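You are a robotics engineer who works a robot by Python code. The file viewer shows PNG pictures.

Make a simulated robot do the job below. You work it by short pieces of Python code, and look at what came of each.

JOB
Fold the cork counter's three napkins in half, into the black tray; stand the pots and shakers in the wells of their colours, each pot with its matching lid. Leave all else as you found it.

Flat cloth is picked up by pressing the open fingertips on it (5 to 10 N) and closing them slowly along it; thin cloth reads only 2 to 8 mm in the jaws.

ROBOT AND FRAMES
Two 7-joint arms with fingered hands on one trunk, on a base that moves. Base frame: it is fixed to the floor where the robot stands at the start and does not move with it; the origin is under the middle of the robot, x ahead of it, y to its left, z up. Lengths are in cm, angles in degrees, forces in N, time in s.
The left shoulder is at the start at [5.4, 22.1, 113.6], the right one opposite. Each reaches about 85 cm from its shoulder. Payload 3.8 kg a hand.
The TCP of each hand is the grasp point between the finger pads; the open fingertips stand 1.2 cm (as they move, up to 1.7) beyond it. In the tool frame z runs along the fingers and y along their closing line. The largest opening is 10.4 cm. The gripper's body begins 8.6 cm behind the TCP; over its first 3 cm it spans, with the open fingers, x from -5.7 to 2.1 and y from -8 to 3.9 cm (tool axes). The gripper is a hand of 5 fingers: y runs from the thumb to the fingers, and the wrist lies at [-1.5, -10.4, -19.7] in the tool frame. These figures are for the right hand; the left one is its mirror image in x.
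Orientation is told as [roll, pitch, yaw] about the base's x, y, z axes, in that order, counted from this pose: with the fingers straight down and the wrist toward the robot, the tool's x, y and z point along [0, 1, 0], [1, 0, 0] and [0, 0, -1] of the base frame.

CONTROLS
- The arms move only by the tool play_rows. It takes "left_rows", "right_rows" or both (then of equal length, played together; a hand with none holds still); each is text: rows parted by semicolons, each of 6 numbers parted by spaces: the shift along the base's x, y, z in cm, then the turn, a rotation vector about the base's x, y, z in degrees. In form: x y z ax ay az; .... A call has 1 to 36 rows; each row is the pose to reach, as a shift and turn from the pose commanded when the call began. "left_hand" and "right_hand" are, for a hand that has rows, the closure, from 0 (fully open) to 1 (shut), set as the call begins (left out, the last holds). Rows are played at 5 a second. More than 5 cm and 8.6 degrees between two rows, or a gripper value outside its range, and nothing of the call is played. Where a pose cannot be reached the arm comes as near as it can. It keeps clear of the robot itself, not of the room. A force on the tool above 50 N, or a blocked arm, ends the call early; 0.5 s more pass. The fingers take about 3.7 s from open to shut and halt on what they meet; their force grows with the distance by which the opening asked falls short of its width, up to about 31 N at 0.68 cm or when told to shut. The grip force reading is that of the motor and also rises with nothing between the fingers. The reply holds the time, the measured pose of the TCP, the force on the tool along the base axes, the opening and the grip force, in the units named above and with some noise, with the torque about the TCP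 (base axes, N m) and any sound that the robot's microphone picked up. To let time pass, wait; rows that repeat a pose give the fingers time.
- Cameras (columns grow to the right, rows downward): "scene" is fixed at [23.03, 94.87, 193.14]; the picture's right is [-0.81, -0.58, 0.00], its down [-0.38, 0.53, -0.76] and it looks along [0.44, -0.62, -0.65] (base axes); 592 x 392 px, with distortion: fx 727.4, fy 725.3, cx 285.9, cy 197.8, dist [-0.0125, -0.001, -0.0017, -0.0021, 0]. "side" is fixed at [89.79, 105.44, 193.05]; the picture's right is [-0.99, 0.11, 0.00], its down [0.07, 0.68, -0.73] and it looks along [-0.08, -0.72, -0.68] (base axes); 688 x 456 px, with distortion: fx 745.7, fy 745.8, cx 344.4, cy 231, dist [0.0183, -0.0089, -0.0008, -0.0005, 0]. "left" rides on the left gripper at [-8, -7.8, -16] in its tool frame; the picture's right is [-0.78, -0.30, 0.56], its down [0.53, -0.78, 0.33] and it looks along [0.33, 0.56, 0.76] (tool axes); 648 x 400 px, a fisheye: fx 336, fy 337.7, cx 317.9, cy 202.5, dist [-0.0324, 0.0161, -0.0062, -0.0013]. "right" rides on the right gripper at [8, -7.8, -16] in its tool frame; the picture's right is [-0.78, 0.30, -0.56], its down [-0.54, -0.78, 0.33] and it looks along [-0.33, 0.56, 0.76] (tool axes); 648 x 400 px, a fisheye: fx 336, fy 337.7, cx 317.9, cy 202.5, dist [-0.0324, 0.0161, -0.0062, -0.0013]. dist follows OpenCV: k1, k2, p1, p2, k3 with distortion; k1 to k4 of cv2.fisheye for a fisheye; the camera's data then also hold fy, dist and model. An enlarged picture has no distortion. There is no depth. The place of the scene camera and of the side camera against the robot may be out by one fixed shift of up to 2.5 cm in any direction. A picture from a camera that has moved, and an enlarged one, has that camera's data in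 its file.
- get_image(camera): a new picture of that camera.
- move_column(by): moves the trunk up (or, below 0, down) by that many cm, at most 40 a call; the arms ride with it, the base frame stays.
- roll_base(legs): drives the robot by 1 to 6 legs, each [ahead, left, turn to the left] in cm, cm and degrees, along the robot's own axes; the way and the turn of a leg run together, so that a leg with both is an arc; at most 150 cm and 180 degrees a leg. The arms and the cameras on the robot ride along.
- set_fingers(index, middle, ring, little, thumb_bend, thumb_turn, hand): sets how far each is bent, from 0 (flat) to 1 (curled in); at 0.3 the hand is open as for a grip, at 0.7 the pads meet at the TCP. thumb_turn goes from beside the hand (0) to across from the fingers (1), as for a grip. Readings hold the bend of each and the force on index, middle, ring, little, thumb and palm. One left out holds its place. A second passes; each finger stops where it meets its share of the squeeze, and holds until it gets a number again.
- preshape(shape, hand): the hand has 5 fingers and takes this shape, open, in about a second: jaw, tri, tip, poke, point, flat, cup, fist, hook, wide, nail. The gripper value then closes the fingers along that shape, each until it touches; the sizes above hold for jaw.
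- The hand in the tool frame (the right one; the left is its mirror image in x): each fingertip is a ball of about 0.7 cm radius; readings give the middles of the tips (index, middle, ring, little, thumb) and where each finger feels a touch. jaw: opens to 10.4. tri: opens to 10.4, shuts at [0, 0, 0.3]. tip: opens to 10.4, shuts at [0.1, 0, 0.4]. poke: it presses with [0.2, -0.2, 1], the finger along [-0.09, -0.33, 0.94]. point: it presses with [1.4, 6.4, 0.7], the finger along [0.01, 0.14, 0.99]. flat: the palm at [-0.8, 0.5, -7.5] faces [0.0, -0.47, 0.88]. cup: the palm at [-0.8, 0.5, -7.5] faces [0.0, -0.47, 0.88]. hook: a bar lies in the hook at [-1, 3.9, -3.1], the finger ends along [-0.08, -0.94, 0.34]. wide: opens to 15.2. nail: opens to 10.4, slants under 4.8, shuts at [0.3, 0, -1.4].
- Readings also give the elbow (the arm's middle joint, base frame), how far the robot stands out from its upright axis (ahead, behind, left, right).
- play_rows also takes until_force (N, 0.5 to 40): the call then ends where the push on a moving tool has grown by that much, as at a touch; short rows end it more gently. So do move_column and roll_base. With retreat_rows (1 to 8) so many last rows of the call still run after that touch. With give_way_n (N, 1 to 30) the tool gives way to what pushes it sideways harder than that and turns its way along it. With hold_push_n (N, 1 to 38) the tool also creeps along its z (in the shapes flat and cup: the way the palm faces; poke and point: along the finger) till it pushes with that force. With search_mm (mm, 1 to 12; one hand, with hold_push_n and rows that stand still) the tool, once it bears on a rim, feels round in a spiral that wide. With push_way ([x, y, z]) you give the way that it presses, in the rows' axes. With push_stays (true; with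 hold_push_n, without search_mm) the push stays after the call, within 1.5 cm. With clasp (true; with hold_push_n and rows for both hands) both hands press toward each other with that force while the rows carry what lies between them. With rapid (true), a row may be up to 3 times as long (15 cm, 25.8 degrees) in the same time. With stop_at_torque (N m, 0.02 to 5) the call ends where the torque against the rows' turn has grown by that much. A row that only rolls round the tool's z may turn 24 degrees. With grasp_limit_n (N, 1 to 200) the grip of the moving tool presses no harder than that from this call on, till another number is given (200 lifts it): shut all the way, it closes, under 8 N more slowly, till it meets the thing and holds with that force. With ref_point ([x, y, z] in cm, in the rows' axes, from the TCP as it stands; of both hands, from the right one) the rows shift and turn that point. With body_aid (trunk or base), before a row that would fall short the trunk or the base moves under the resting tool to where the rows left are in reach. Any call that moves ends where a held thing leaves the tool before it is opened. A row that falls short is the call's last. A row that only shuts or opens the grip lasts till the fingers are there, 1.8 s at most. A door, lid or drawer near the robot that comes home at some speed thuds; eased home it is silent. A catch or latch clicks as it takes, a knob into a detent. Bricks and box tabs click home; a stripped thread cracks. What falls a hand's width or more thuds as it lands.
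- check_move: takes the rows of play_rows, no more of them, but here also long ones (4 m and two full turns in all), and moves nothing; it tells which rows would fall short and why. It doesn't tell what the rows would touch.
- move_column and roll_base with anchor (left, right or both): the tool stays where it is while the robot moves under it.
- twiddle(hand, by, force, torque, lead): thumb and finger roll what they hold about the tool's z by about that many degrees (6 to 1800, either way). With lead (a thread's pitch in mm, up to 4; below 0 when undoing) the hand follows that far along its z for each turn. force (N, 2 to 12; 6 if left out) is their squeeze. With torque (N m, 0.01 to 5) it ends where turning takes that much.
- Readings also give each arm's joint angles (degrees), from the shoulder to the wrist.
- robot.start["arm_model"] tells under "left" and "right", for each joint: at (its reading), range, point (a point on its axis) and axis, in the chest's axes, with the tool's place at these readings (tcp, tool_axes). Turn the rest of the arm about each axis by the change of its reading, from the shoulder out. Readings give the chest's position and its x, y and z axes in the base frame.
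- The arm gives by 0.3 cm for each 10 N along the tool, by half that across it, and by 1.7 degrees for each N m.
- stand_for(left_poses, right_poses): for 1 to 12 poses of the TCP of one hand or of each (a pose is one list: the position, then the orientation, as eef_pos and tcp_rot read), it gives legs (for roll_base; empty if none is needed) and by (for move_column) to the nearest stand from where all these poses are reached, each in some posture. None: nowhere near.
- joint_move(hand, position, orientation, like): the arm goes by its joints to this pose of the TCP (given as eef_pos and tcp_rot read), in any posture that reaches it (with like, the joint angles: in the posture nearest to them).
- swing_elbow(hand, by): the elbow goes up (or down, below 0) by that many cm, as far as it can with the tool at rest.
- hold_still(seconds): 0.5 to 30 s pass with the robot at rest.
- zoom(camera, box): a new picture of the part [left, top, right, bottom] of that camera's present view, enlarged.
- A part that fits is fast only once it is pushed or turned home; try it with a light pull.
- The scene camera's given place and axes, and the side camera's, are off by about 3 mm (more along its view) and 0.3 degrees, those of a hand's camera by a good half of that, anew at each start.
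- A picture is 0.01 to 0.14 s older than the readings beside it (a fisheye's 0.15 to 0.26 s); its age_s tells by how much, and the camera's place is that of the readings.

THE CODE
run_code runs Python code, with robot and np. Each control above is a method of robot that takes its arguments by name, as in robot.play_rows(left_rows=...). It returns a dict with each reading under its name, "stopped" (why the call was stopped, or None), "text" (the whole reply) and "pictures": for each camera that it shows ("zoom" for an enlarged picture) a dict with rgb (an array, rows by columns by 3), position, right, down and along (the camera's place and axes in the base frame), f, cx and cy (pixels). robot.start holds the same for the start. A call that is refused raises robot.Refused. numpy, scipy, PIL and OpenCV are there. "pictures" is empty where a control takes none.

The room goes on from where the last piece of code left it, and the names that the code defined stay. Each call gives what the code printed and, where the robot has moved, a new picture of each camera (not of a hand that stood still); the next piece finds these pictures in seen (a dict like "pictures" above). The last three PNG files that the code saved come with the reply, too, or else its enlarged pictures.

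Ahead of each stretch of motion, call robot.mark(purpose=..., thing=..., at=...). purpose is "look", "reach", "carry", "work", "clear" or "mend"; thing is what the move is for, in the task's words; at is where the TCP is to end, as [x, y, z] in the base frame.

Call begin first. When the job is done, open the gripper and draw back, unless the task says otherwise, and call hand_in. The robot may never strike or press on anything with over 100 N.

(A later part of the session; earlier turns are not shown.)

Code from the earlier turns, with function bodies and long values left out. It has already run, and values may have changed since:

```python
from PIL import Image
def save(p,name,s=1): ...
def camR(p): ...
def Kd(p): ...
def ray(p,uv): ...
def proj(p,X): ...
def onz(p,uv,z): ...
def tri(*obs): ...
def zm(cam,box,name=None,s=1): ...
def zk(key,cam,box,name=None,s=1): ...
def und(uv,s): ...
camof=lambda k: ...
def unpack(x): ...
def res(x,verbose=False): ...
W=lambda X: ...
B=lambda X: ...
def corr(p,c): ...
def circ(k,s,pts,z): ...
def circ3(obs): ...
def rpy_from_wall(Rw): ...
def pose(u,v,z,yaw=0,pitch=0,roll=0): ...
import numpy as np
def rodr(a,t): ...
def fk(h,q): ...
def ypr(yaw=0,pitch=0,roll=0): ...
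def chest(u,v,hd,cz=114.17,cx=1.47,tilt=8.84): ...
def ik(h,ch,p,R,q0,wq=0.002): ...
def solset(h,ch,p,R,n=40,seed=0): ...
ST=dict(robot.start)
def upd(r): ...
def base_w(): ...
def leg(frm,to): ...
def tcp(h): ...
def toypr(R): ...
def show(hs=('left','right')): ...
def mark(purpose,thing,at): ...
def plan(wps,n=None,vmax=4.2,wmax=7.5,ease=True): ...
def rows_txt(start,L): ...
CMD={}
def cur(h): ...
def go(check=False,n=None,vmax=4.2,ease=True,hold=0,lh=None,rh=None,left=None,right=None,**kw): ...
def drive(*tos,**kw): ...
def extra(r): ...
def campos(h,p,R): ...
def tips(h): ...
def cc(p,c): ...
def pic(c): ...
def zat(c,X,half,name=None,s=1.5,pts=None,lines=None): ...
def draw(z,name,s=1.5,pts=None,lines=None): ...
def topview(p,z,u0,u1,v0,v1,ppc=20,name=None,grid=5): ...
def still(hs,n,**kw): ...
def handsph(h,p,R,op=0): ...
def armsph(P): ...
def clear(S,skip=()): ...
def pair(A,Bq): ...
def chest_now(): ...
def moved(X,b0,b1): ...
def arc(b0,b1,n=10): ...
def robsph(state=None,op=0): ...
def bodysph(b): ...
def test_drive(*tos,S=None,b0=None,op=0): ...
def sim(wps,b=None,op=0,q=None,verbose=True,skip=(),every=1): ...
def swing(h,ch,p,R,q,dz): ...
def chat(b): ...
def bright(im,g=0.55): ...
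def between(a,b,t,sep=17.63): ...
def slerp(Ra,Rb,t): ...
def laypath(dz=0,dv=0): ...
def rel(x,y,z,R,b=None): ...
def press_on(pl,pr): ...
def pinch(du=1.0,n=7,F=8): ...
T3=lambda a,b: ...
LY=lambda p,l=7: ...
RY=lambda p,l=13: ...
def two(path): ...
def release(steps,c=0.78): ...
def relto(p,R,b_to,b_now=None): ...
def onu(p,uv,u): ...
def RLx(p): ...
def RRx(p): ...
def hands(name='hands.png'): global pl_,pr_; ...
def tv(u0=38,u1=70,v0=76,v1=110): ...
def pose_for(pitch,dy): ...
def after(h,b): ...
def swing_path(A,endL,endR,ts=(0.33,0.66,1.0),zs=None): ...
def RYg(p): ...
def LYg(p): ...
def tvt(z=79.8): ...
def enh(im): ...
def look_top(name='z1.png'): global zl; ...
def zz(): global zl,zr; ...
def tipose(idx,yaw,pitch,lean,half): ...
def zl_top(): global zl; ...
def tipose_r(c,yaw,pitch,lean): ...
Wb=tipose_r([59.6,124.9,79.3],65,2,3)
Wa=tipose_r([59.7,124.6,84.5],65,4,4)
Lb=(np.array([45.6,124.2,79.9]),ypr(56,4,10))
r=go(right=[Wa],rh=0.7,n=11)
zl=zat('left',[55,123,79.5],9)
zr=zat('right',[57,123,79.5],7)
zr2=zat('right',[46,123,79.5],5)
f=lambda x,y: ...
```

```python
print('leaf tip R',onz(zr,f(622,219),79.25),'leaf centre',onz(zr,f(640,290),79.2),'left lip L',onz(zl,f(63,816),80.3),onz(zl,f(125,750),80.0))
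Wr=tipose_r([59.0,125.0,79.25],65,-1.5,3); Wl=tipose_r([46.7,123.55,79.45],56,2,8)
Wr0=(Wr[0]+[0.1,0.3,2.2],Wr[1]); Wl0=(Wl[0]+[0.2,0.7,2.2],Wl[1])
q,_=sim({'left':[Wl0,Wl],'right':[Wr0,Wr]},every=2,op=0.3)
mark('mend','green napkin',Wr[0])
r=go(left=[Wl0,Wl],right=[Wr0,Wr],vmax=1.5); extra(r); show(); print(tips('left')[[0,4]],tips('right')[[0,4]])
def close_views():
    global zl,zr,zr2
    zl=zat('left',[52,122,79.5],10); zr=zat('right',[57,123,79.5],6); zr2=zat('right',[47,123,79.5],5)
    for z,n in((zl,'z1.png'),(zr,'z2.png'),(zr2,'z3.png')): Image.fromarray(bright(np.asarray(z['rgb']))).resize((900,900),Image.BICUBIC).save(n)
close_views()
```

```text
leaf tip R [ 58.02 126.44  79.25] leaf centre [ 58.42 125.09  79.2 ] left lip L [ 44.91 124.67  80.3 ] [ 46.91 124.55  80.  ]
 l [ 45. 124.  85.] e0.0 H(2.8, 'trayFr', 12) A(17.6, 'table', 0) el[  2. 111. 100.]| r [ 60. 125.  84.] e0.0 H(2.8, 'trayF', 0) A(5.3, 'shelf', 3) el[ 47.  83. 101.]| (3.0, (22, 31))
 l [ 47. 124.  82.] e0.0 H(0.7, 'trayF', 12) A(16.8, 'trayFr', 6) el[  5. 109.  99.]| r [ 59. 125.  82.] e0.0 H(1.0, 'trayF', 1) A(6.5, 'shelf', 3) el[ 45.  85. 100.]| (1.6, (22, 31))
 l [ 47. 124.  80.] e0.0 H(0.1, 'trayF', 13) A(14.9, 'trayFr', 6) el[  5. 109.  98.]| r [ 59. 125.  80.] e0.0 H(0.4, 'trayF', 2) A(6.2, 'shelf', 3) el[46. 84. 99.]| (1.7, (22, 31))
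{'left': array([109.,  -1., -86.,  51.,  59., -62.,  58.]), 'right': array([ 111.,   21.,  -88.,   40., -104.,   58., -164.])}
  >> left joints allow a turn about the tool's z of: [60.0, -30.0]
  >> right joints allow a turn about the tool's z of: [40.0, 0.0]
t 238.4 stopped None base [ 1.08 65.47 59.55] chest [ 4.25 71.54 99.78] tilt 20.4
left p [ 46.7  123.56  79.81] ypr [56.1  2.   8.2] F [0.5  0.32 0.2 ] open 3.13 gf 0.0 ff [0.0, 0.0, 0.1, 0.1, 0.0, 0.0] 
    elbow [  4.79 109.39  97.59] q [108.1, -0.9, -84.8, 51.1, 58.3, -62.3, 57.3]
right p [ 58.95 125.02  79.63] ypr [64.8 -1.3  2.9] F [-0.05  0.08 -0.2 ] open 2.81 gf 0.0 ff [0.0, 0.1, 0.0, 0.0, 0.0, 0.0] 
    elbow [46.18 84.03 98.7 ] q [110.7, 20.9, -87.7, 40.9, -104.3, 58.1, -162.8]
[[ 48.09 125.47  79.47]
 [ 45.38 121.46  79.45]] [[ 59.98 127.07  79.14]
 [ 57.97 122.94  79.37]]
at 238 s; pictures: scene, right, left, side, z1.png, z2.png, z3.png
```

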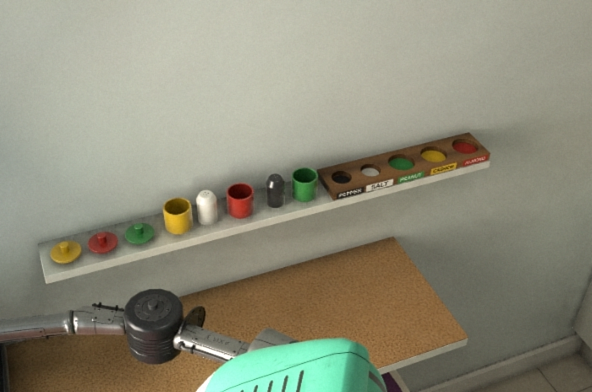

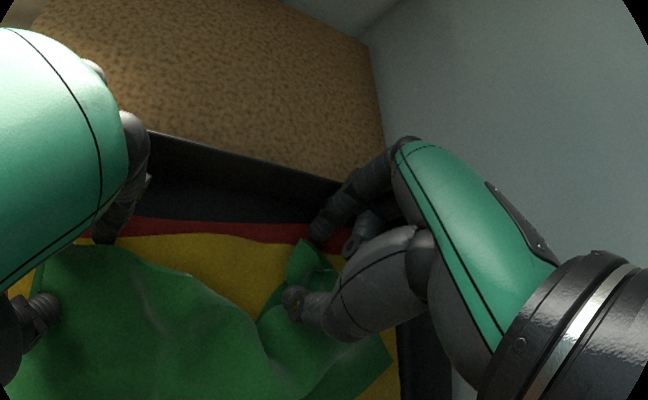

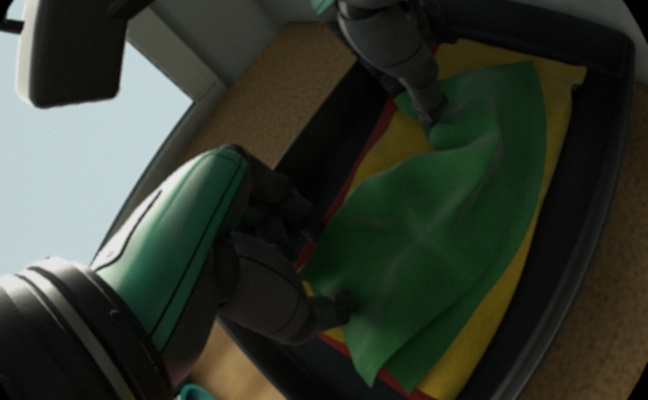

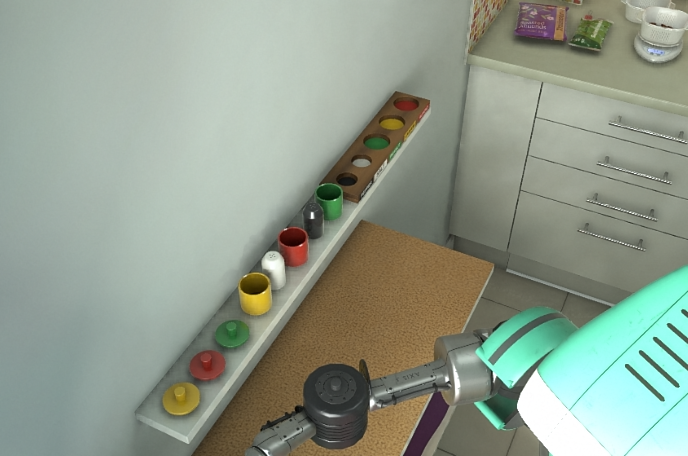

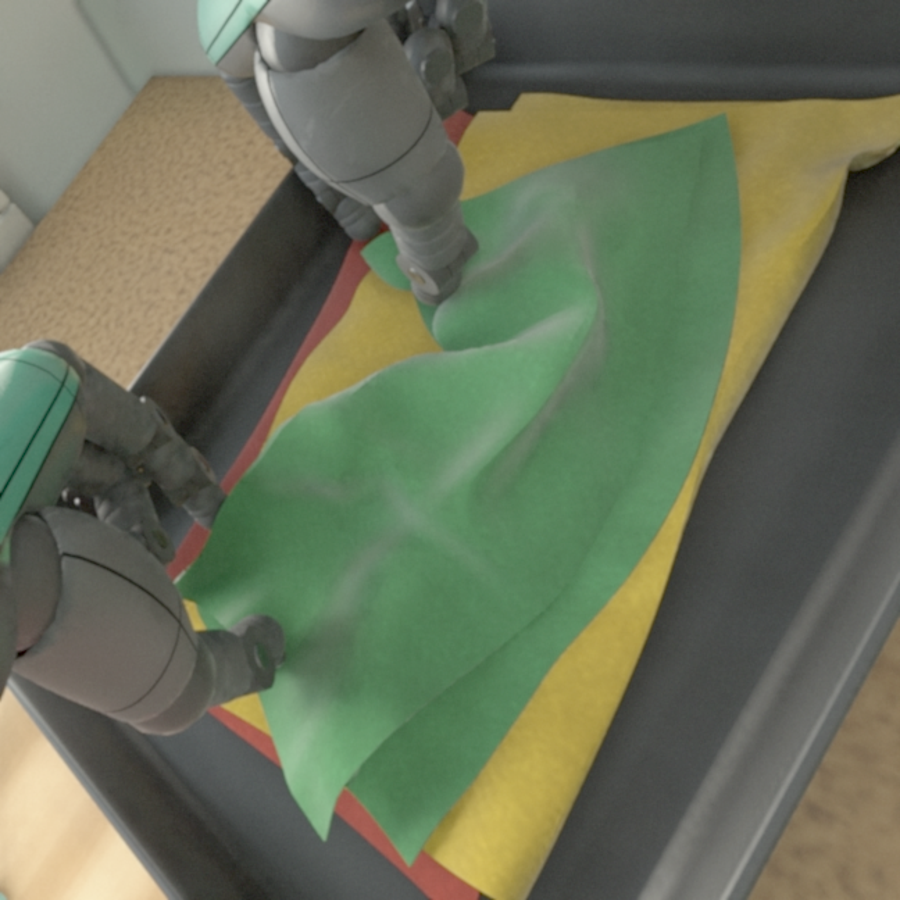

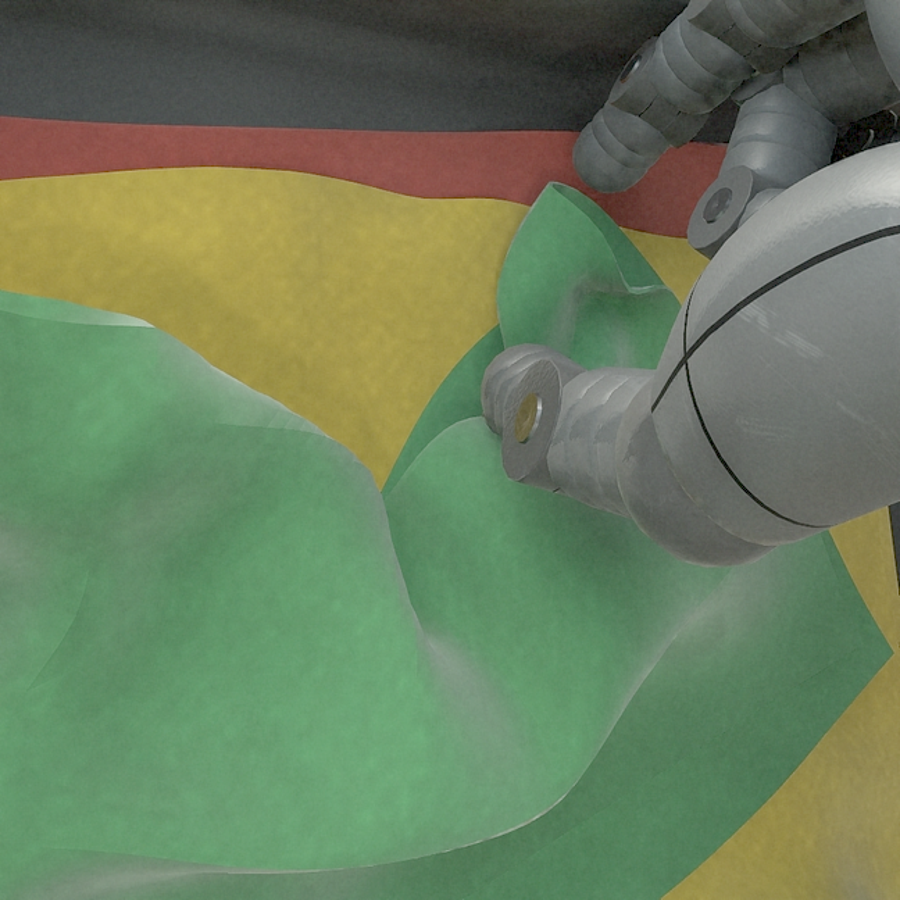

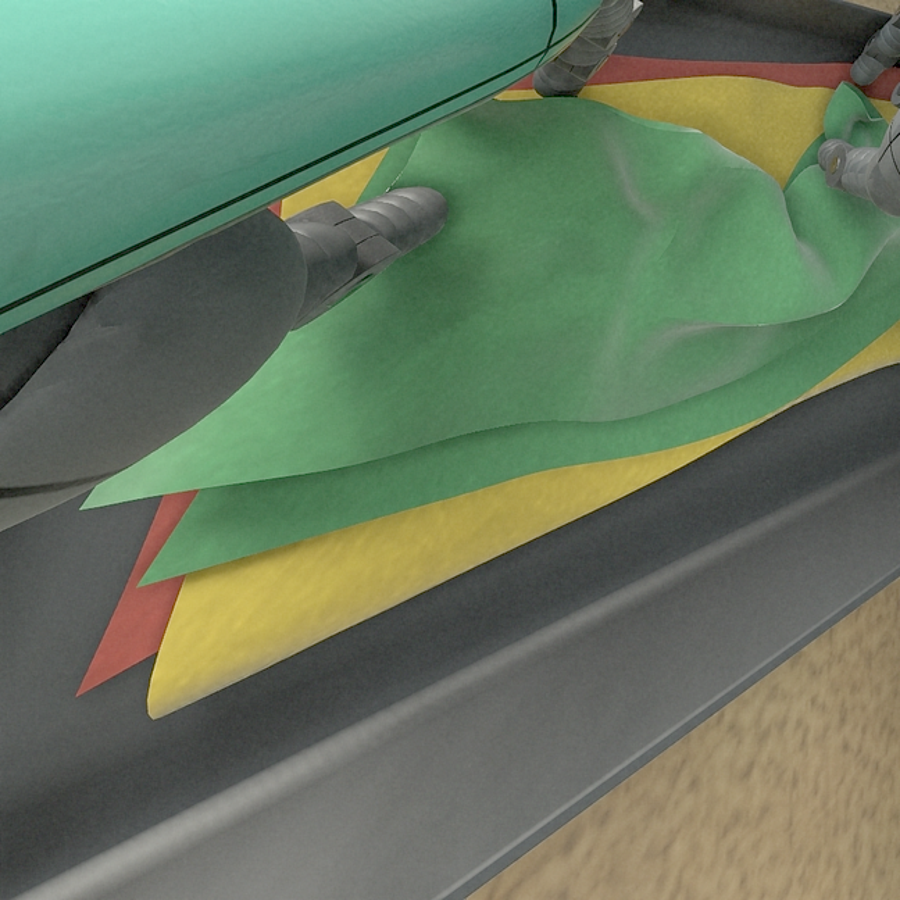

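```python
(pl0,Rl0),(pr0,Rr0)=cur('left'),cur('right')
mark('work','green napkin',pr0)
sl=[(pl0+[0,0,-0.2],Rl0)]*2; sr=[(pr0+[-0.35,0.05,-0.08],Rr0)]*2
r=upd(robot.play_rows(left_rows=rows_txt((pl0,Rl0),sl),right_rows=rows_txt((pr0,Rr0),sr),left_hand=1,right_hand=1)); CMD['left']=sl[-1]; CMD['right']=sr[-1]; extra(r); show()
if not r['stopped']:
    r=go(left=[(sl[-1][0]+[-0.4,0,1.6],Rl0)],right=[(sr[-1][0]+[0.8,0,1.6],Rr0)],n=2,lh=1,rh=1); extra(r); show()
close_views()
```

```text
>> left joints allow a turn about the tool's z of: [60.0, -30.0]
  >> right joints allow a turn about the tool's z of: [40.0, 0.0]
t 239.3 stopped None base [ 1.08 65.47 59.55] chest [ 4.25 71.55 99.78] tilt 20.4
left p [ 46.69 123.61  79.66] ypr [56.   2.   8.2] F [0.22 0.02 0.4 ] open 1.13 gf 0.1 ff [0.0, 0.1, 0.0, 0.0, 0.0, 0.0] 
    elbow [  4.84 109.32  97.49] q [107.9, -1.0, -84.9, 50.9, 58.2, -62.1, 57.3]
right p [ 58.56 125.11  79.52] ypr [64.7 -1.3  2.9] F [ 0.37  0.35 -0.1 ] open 0.43 gf 0.0 ff [0.0, 0.1, 0.0, 0.1, 0.0, 0.1] 
    elbow [46.18 84.03 98.7 ] q [110.7, 21.0, -88.0, 41.7, -104.7, 58.2, -161.9]
  >> left joints allow a turn about the tool's z of: [60.0, -30.0]
  >> right joints allow a turn about the tool's z of: [40.0, 0.0]
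t 240.2 stopped None base [ 1.08 65.47 59.55] chest [ 4.25 71.55 99.78] tilt 20.4
left p [ 46.24 123.61  81.2 ] ypr [56.1  2.   8.2] F [ 0.38 -0.23 -0.1 ] open 0.0 gf 30.7 ff [0.0, 0.0, 0.0, 0.0, 0.0, 0.0] 
    elbow [  4.36 109.68  98.1 ] q [109.0, 0.2, -83.9, 52.8, 58.7, -63.8, 57.1]
right p [ 59.34 125.12  81.1 ] ypr [64.7 -1.4  2.9] F [-0.08 -0.05 -0.6 ] open 0.0 gf 30.9 ff [0.0, 0.0, 0.0, 0.0, 0.1, 0.0] 
    elbow [45.76 84.5  99.42] q [111.9, 19.8, -87.0, 38.2, -103.4, 59.3, -164.9]
at 241 s; pictures: scene, right, left, side, z1.png, z2.png, z3.png
```

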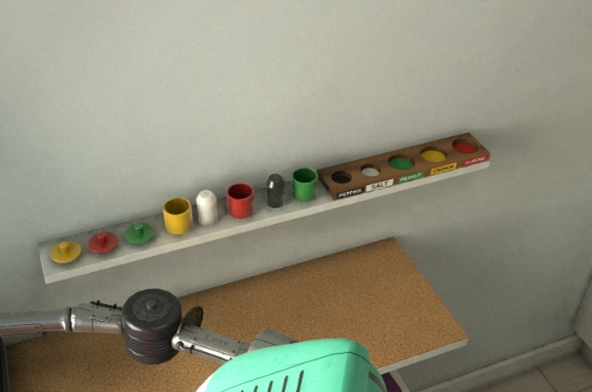

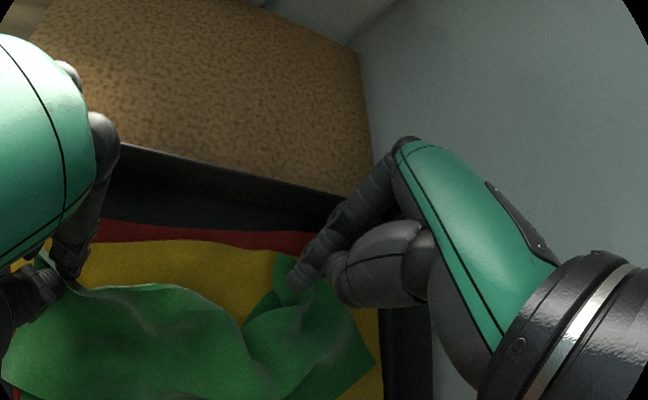

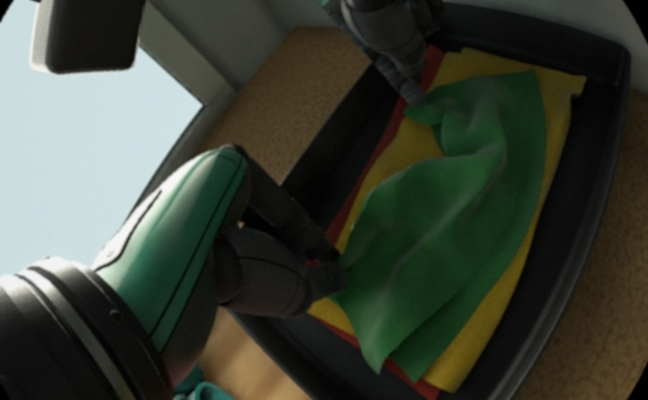

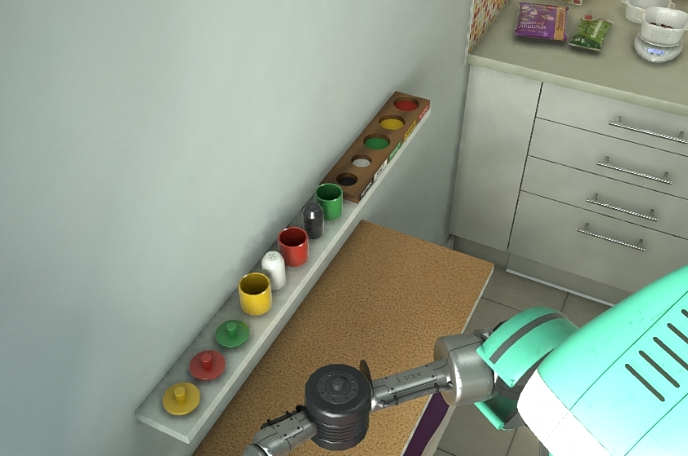

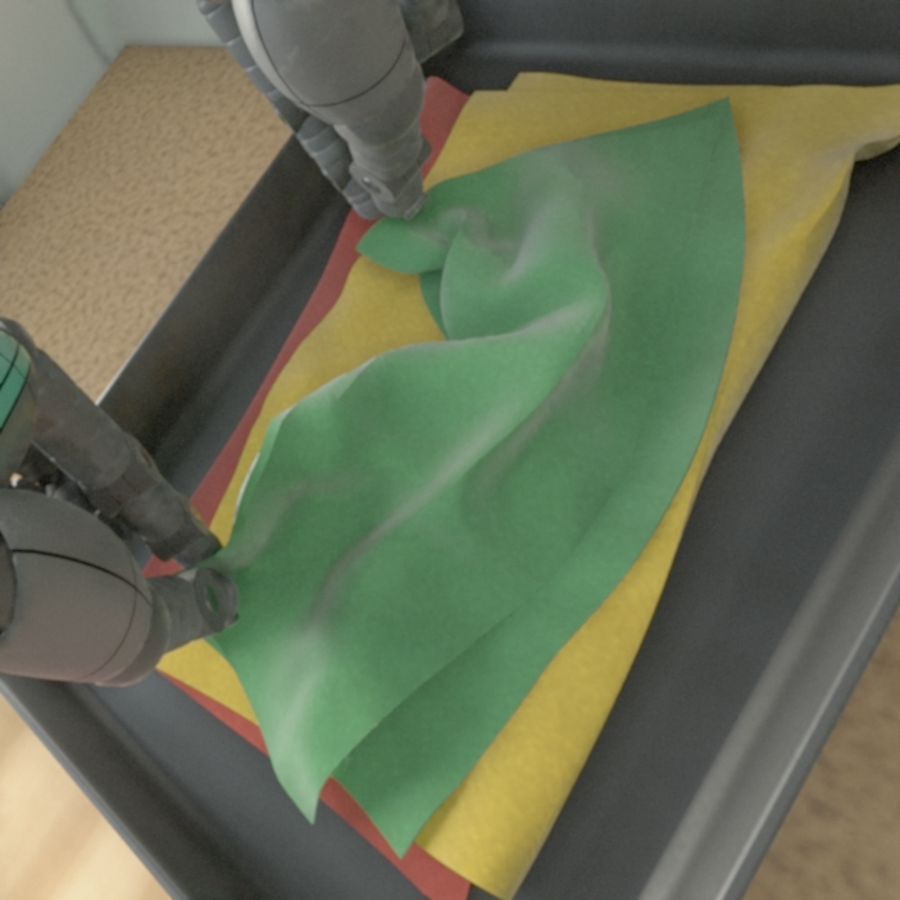

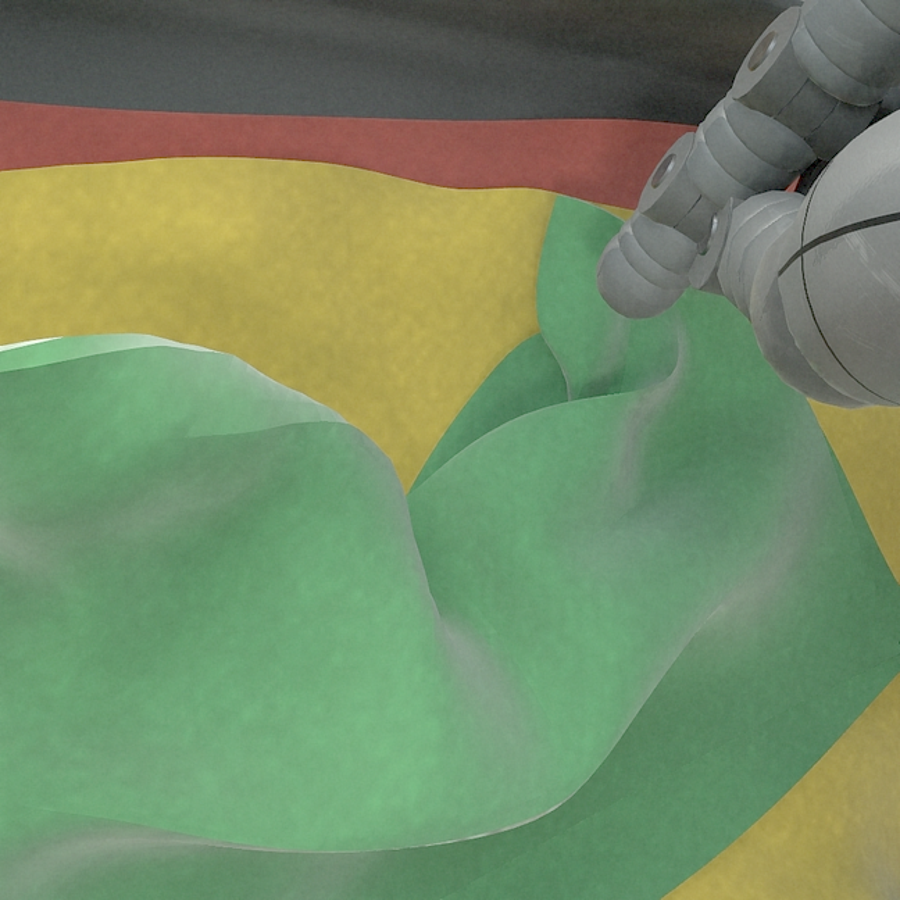

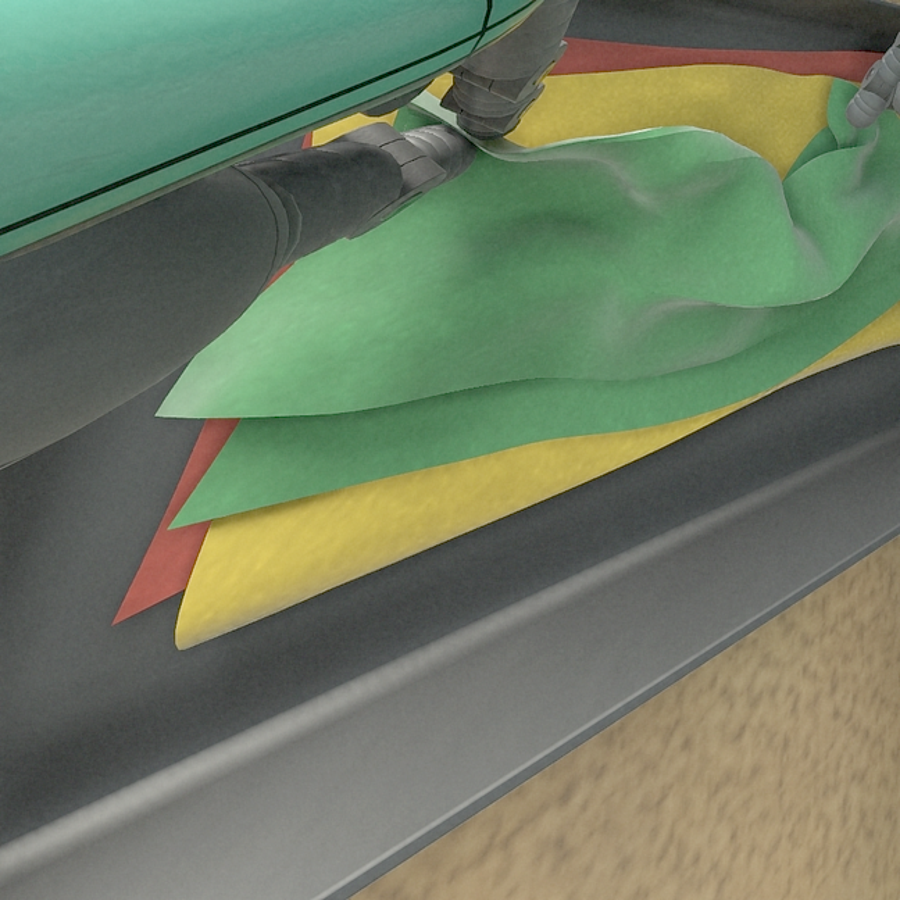

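```python
g=lambda x,y:np.array([x,y])*648/900
print('bump',tri((zl,g(462,215)),(zr,g(682,345))))
print('leaf tip',tri((zl,g(358,248)),(zr,g(556,194))))
print('leaf/far ridge crossing',tri((zl,g(421,274)),(zr,g(541,334))))
# lip curve: match along epipolar lines
cl=np.array([g(455,235),g(444,260),g(440,290),g(443,320),g(450,340)]); cr=np.array([g(660,385),g(620,394),g(570,401),g(520,414),g(470,440),g(430,474),g(410,495)])
from scipy.interpolate import interp1d
cr_d=interp1d(np.linspace(0,1,len(cr)),cr,axis=0)(np.linspace(0,1,200))
for a_ in cl:
    best=min((tri((zl,a_),(zr,b_)) for b_ in cr_d),key=lambda t:abs(t[1][0]-0.0)); print(best)
for z in (79.5,80,80.5): print(z,[onz(zr,c,z).round(1)[:2].tolist() for c in cr[:6]],[onz(zl,c,z).round(1)[:2].tolist() for c in cl])
print('corner',tri((zl,g(728,98)),(zr,g(905,630))))
```

```text
bump (array([ 61.22, 123.6 ,  78.59]), [0.11, 0.11])
leaf tip (array([ 58.49, 126.08,  79.16]), [0.29, 0.29])
leaf/far ridge crossing (array([ 58.51, 123.78,  78.48]), [0.26, 0.26])
(array([ 59.71, 122.87,  79.7 ]), [0.0, 0.0])
(array([ 58.74, 122.74,  79.68]), [0.0, 0.0])
(array([ 58.07, 122.62,  79.02]), [0.0, 0.0])
(array([ 57.5 , 122.35,  78.21]), [0.0, 0.0])
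(array([ 57.24, 122.07,  77.53]), [0.0, 0.0])
79.5 [[59.9, 122.9], [59.1, 122.8], [58.2, 122.7], [57.3, 122.5], [56.4, 122.2], [55.8, 121.7]] [[59.9, 123.0], [58.9, 122.8], [57.8, 122.4], [56.8, 121.8], [56.2, 121.2]]
80 [[59.6, 122.9], [58.8, 122.8], [57.9, 122.7], [57.0, 122.5], [56.2, 122.2], [55.6, 121.8]] [[59.5, 122.7], [58.5, 122.6], [57.5, 122.1], [56.5, 121.5], [55.9, 121.0]]
80.5 [[59.3, 122.9], [58.5, 122.7], [57.6, 122.7], [56.8, 122.5], [56.0, 122.2], [55.4, 121.8]] [[59.1, 122.5], [58.2, 122.3], [57.2, 121.9], [56.2, 121.3], [55.7, 120.8]]
corner (array([ 66.81, 118.11,  78.37]), [0.38, 0.38])
at 241 s; pictures: none, as the robot has not moved
```

```python
Wr=tipose_r([59.3,122.1,79.25],65,0,3)
mark('mend','green napkin',Wr[0])
r=go(right=[(Wr[0]+[0.4,1.2,2.2],Wr[1])],n=3,hold=3,rh=0.76); extra(r)
r=go(right=[(Wr[0]+[0.2,0.6,0.6],Wr[1]),Wr],n=3); extra(r); show(['right']); print(tips('right')[[0,4]])
z0=zat('right',[58,122,79.5],5); Image.fromarray(bright(np.asarray(z0['rgb']))).resize((800,800),Image.BICUBIC).save('z0.png')
z0=zat('left',[58,122,79.5],5); Image.fromarray(bright(np.asarray(z0['rgb']))).resize((800,800),Image.BICUBIC).save('z1.png')
```

```text
>> right joints allow a turn about the tool's z of: [60.0, 0.0]
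  >> right joints allow a turn about the tool's z of: [60.0, -10.0]
t 243.4 stopped None base [ 1.08 65.47 59.55] chest [ 4.27 71.55 99.77] tilt 20.4
right p [ 59.21 122.14  79.56] ypr [64.9  0.1  2.9] F [-0.11 -0.19 -0.1 ] open 2.23 gf 7.8 ff [0.0, 0.0, 0.0, 0.1, 0.0, 0.0] 
    elbow [49.5 80.  98.7] q [110.8, 31.3, -89.0, 57.0, -107.4, 57.7, -155.9]
[[ 59.42 123.06  79.39]
 [ 58.67 121.17  79.55]]
at 244 s; pictures: scene, right, side, z0.png, z1.png
```

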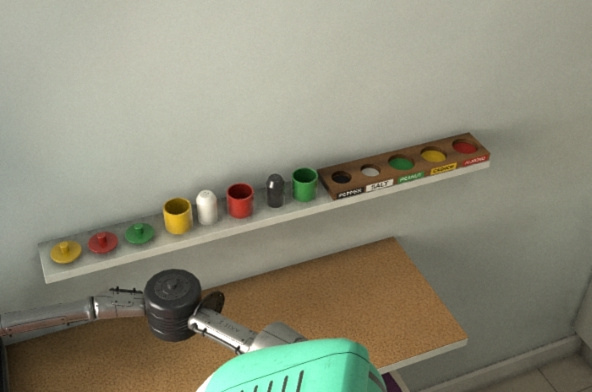

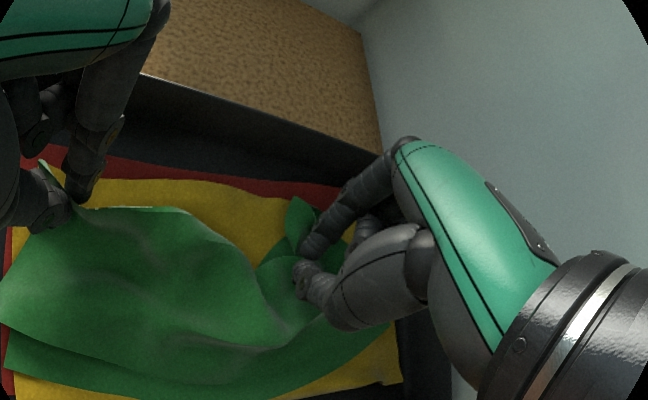

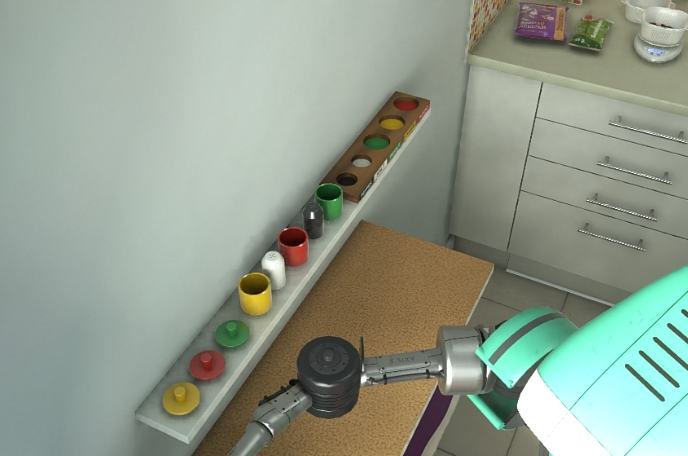

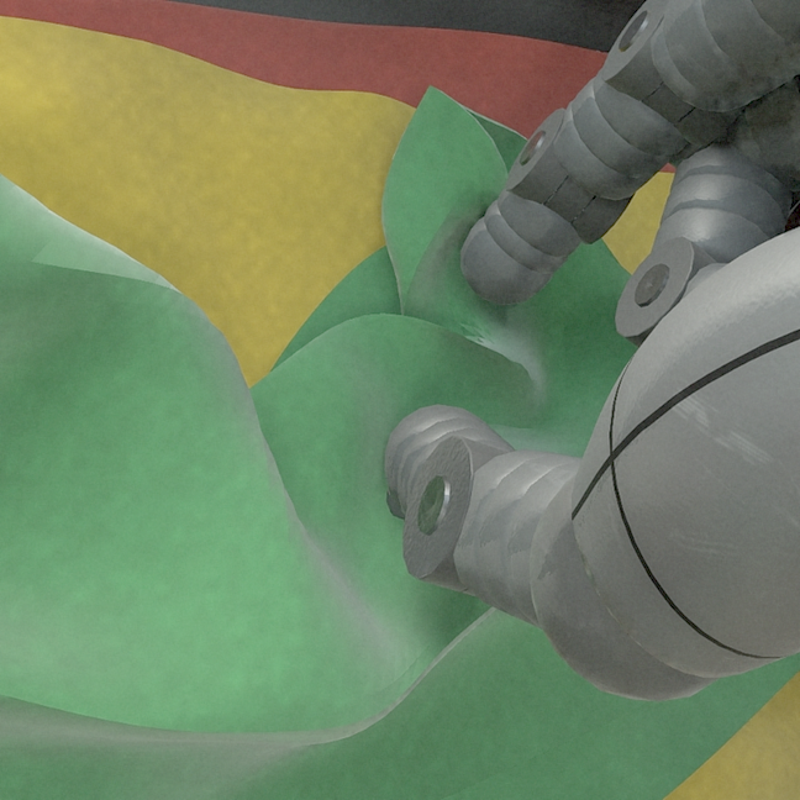

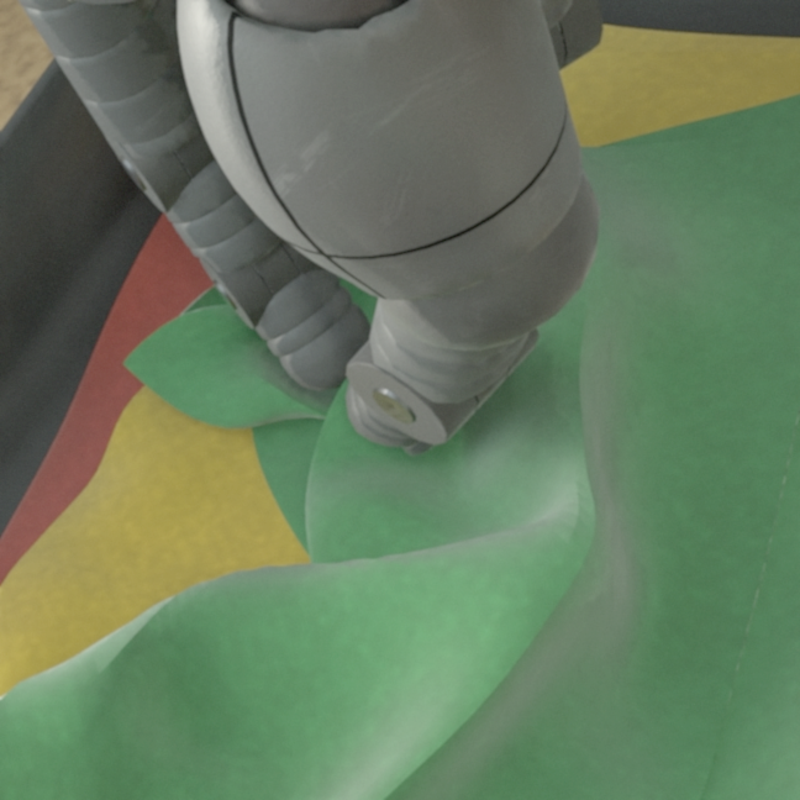

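```python
p0,R0=cur('right')
p1=p0+[-0.7,0,-0.3]
r=go(right=[(p1,R0)],n=1,hold=1); show(['right']); print(tips('right')[[0,4]])
if W(ST['right_force'])[2]<0.15:
    p1=p1+[0,0,-0.2]; r=go(right=[(p1,R0)],n=1); show(['right']); print(tips('right')[[0,4]])
z0=zat('right',[58,122,79.5],5); Image.fromarray(bright(np.asarray(z0['rgb']))).resize((800,800),Image.BICUBIC).save('z0.png')
mark('work','green napkin',p1)
r=still(('right',),2,right_hand=1); extra(r); show(['right']); print(tips('right')[[0,4]])
z0=zat('right',[58,122,79.5],5); Image.fromarray(bright(np.asarray(z0['rgb']))).resize((800,800),Image.BICUBIC).save('z1.png')
z0=zat('left',[58,122,79.5],5); Image.fromarray(bright(np.asarray(z0['rgb']))).resize((800,800),Image.BICUBIC).save('z2.png')
```

```text
t 244.8 stopped None base [ 1.08 65.47 59.55] chest [ 4.24 71.54 99.78] tilt 20.3
right p [ 58.58 122.18  79.37] ypr [64.9  0.1  2.9] F [0.84 0.54 1.2 ] open 0.87 gf 0.8 ff [0.0, 0.0, 0.0, 0.0, 0.0, 0.0] 
    elbow [49.55 79.9  98.59] q [110.7, 31.4, -89.2, 58.3, -108.1, 57.8, -154.4]
[[ 59.02 123.15  78.96]
 [ 57.99 121.11  79.07]]
  >> right joints allow a turn about the tool's z of: [60.0, -10.0]
t 245.9 stopped None base [ 1.08 65.47 59.55] chest [ 4.24 71.55 99.78] tilt 20.4
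right p [ 58.52 122.14  79.37] ypr [64.9  0.1  2.9] F [0.07 0.64 0.4 ] open 0.52 gf 31.0 ff [0.0, 0.1, 0.0, 0.0, 0.1, 0.0] 
    elbow [49.6  79.83 98.62] q [110.7, 31.5, -89.2, 58.6, -108.1, 57.8, -154.3]
[[ 58.78 122.78  79.03]
 [ 58.27 121.64  79.28]]
at 246 s; pictures: scene, right, side, z0.png, z1.png, z2.png
```

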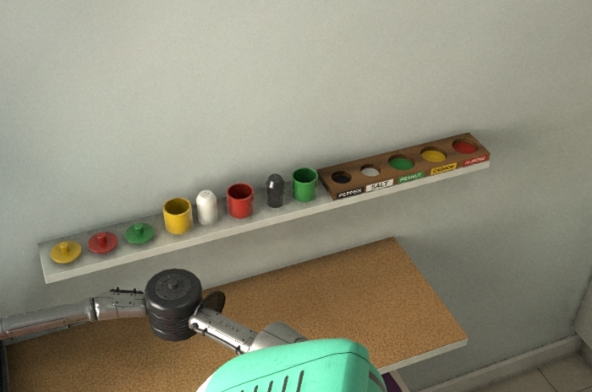

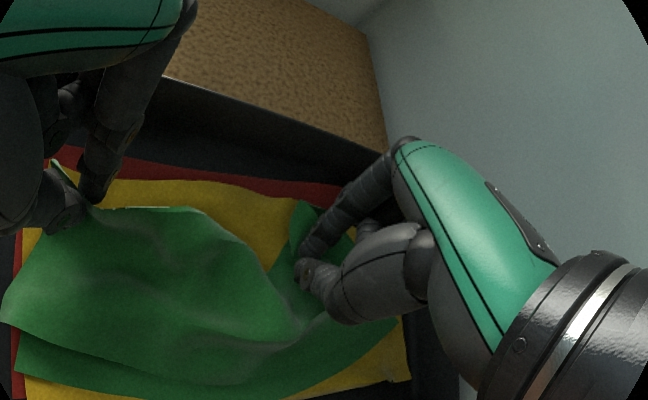

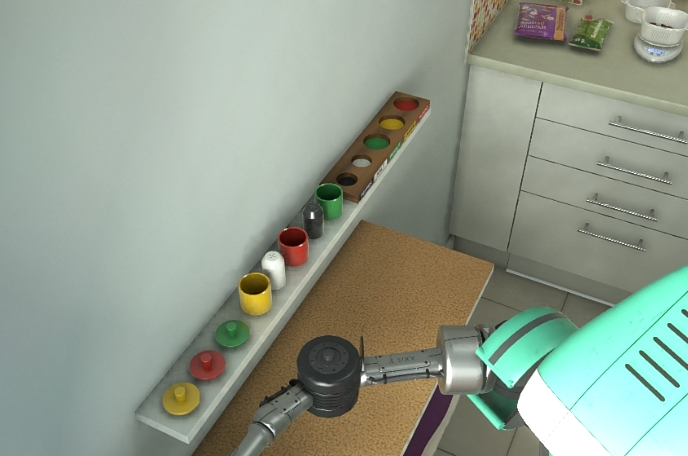

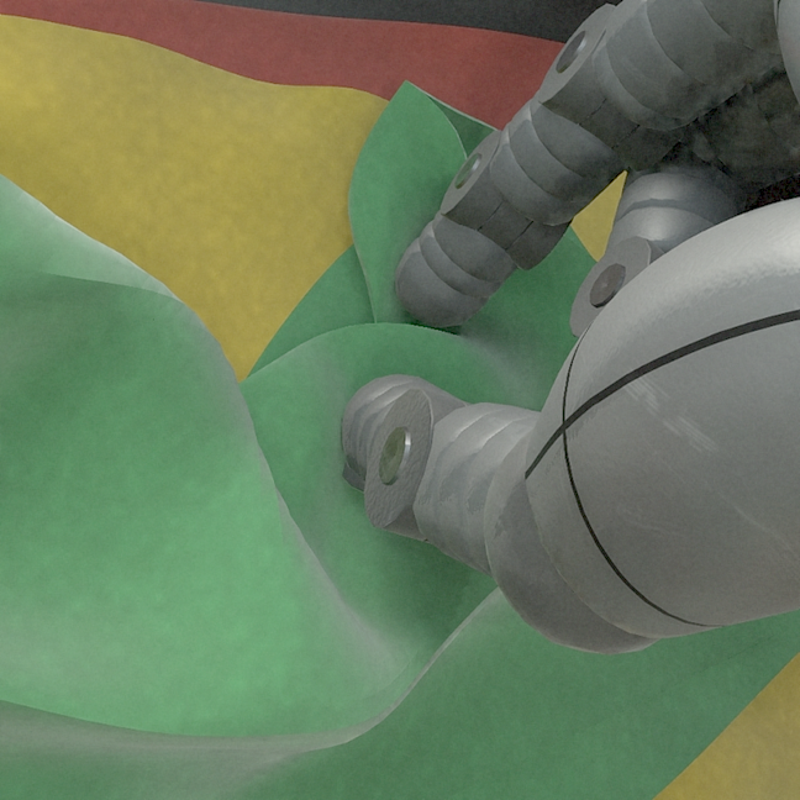

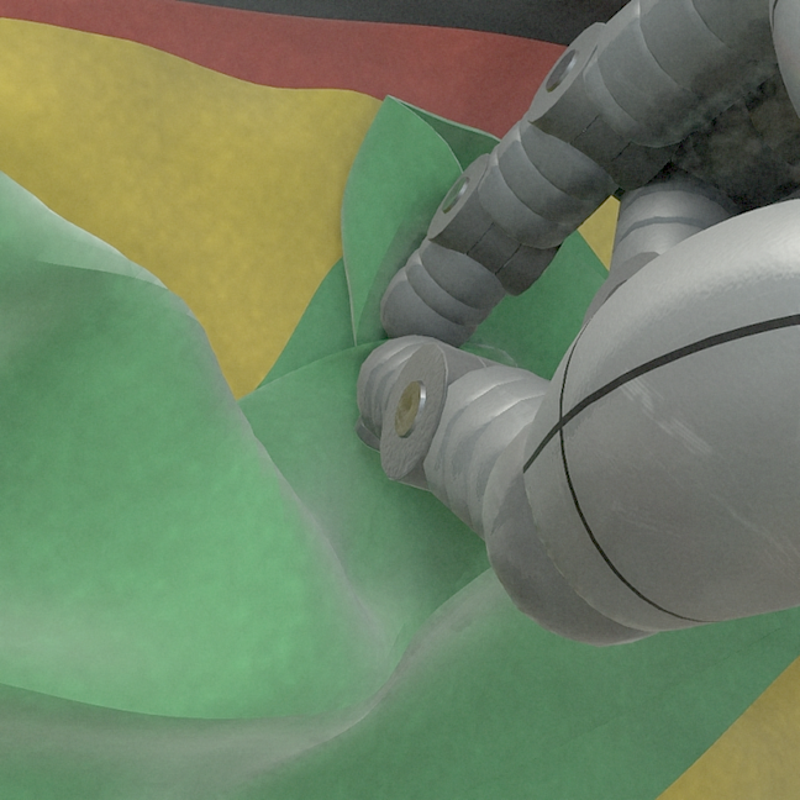

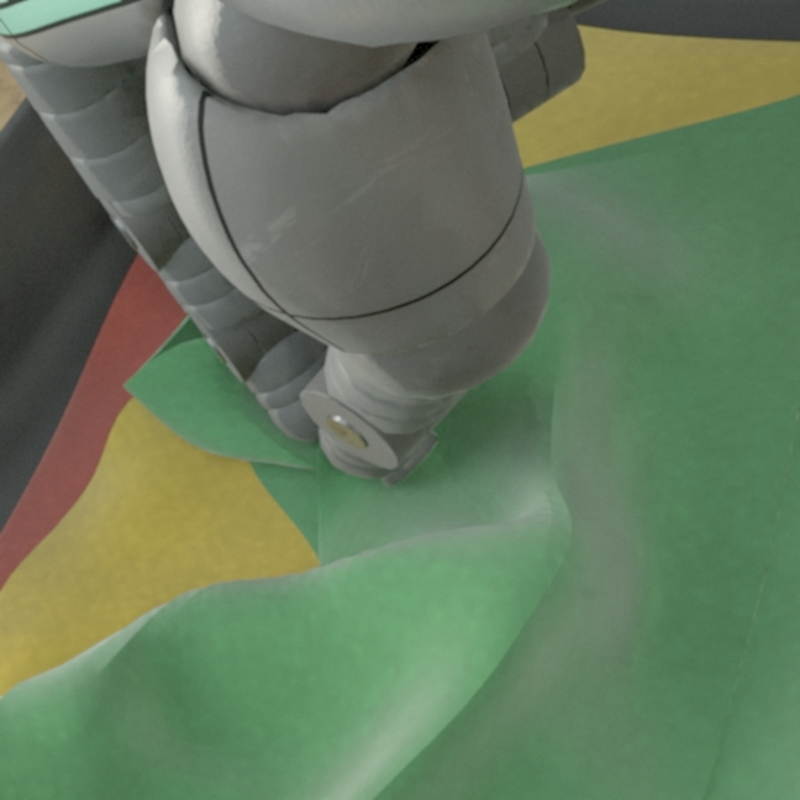

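```python
p0,R0=cur('right')
r=go(right=[(p0+[0.3,0,1.2],R0),(p0+[2.2,0.3,2.2],ypr(64,2,7))],n=4); extra(r); show()
close_views()
```

```text
>> right joints allow a turn about the tool's z of: [60.0, -10.0]
t 247.7 stopped None base [ 1.08 65.47 59.55] chest [ 4.26 71.56 99.77] tilt 20.4
left p [ 46.27 123.61  81.21] ypr [56.   2.   8.2] F [ 0.47 -0.17  0.2 ] open 0.0 gf 31.2 ff [0.1, 0.1, 0.0, 0.0, 0.1, 0.0] 
    elbow [  4.36 109.68  98.1 ] q [109.0, 0.2, -83.9, 52.7, 58.6, -63.8, 57.1]
right p [ 60.76 122.48  81.55] ypr [63.9  2.2  6.8] F [-0.53 -0.1   0.4 ] open 0.41 gf 30.7 ff [0.0, 0.0, 0.0, 0.0, 0.0, 0.1] 
    elbow [49.27 80.32 99.61] q [112.8, 30.3, -90.0, 55.7, -110.5, 58.2, -155.6]
at 248 s; pictures: scene, right, side, z1.png, z2.png, z3.png
```

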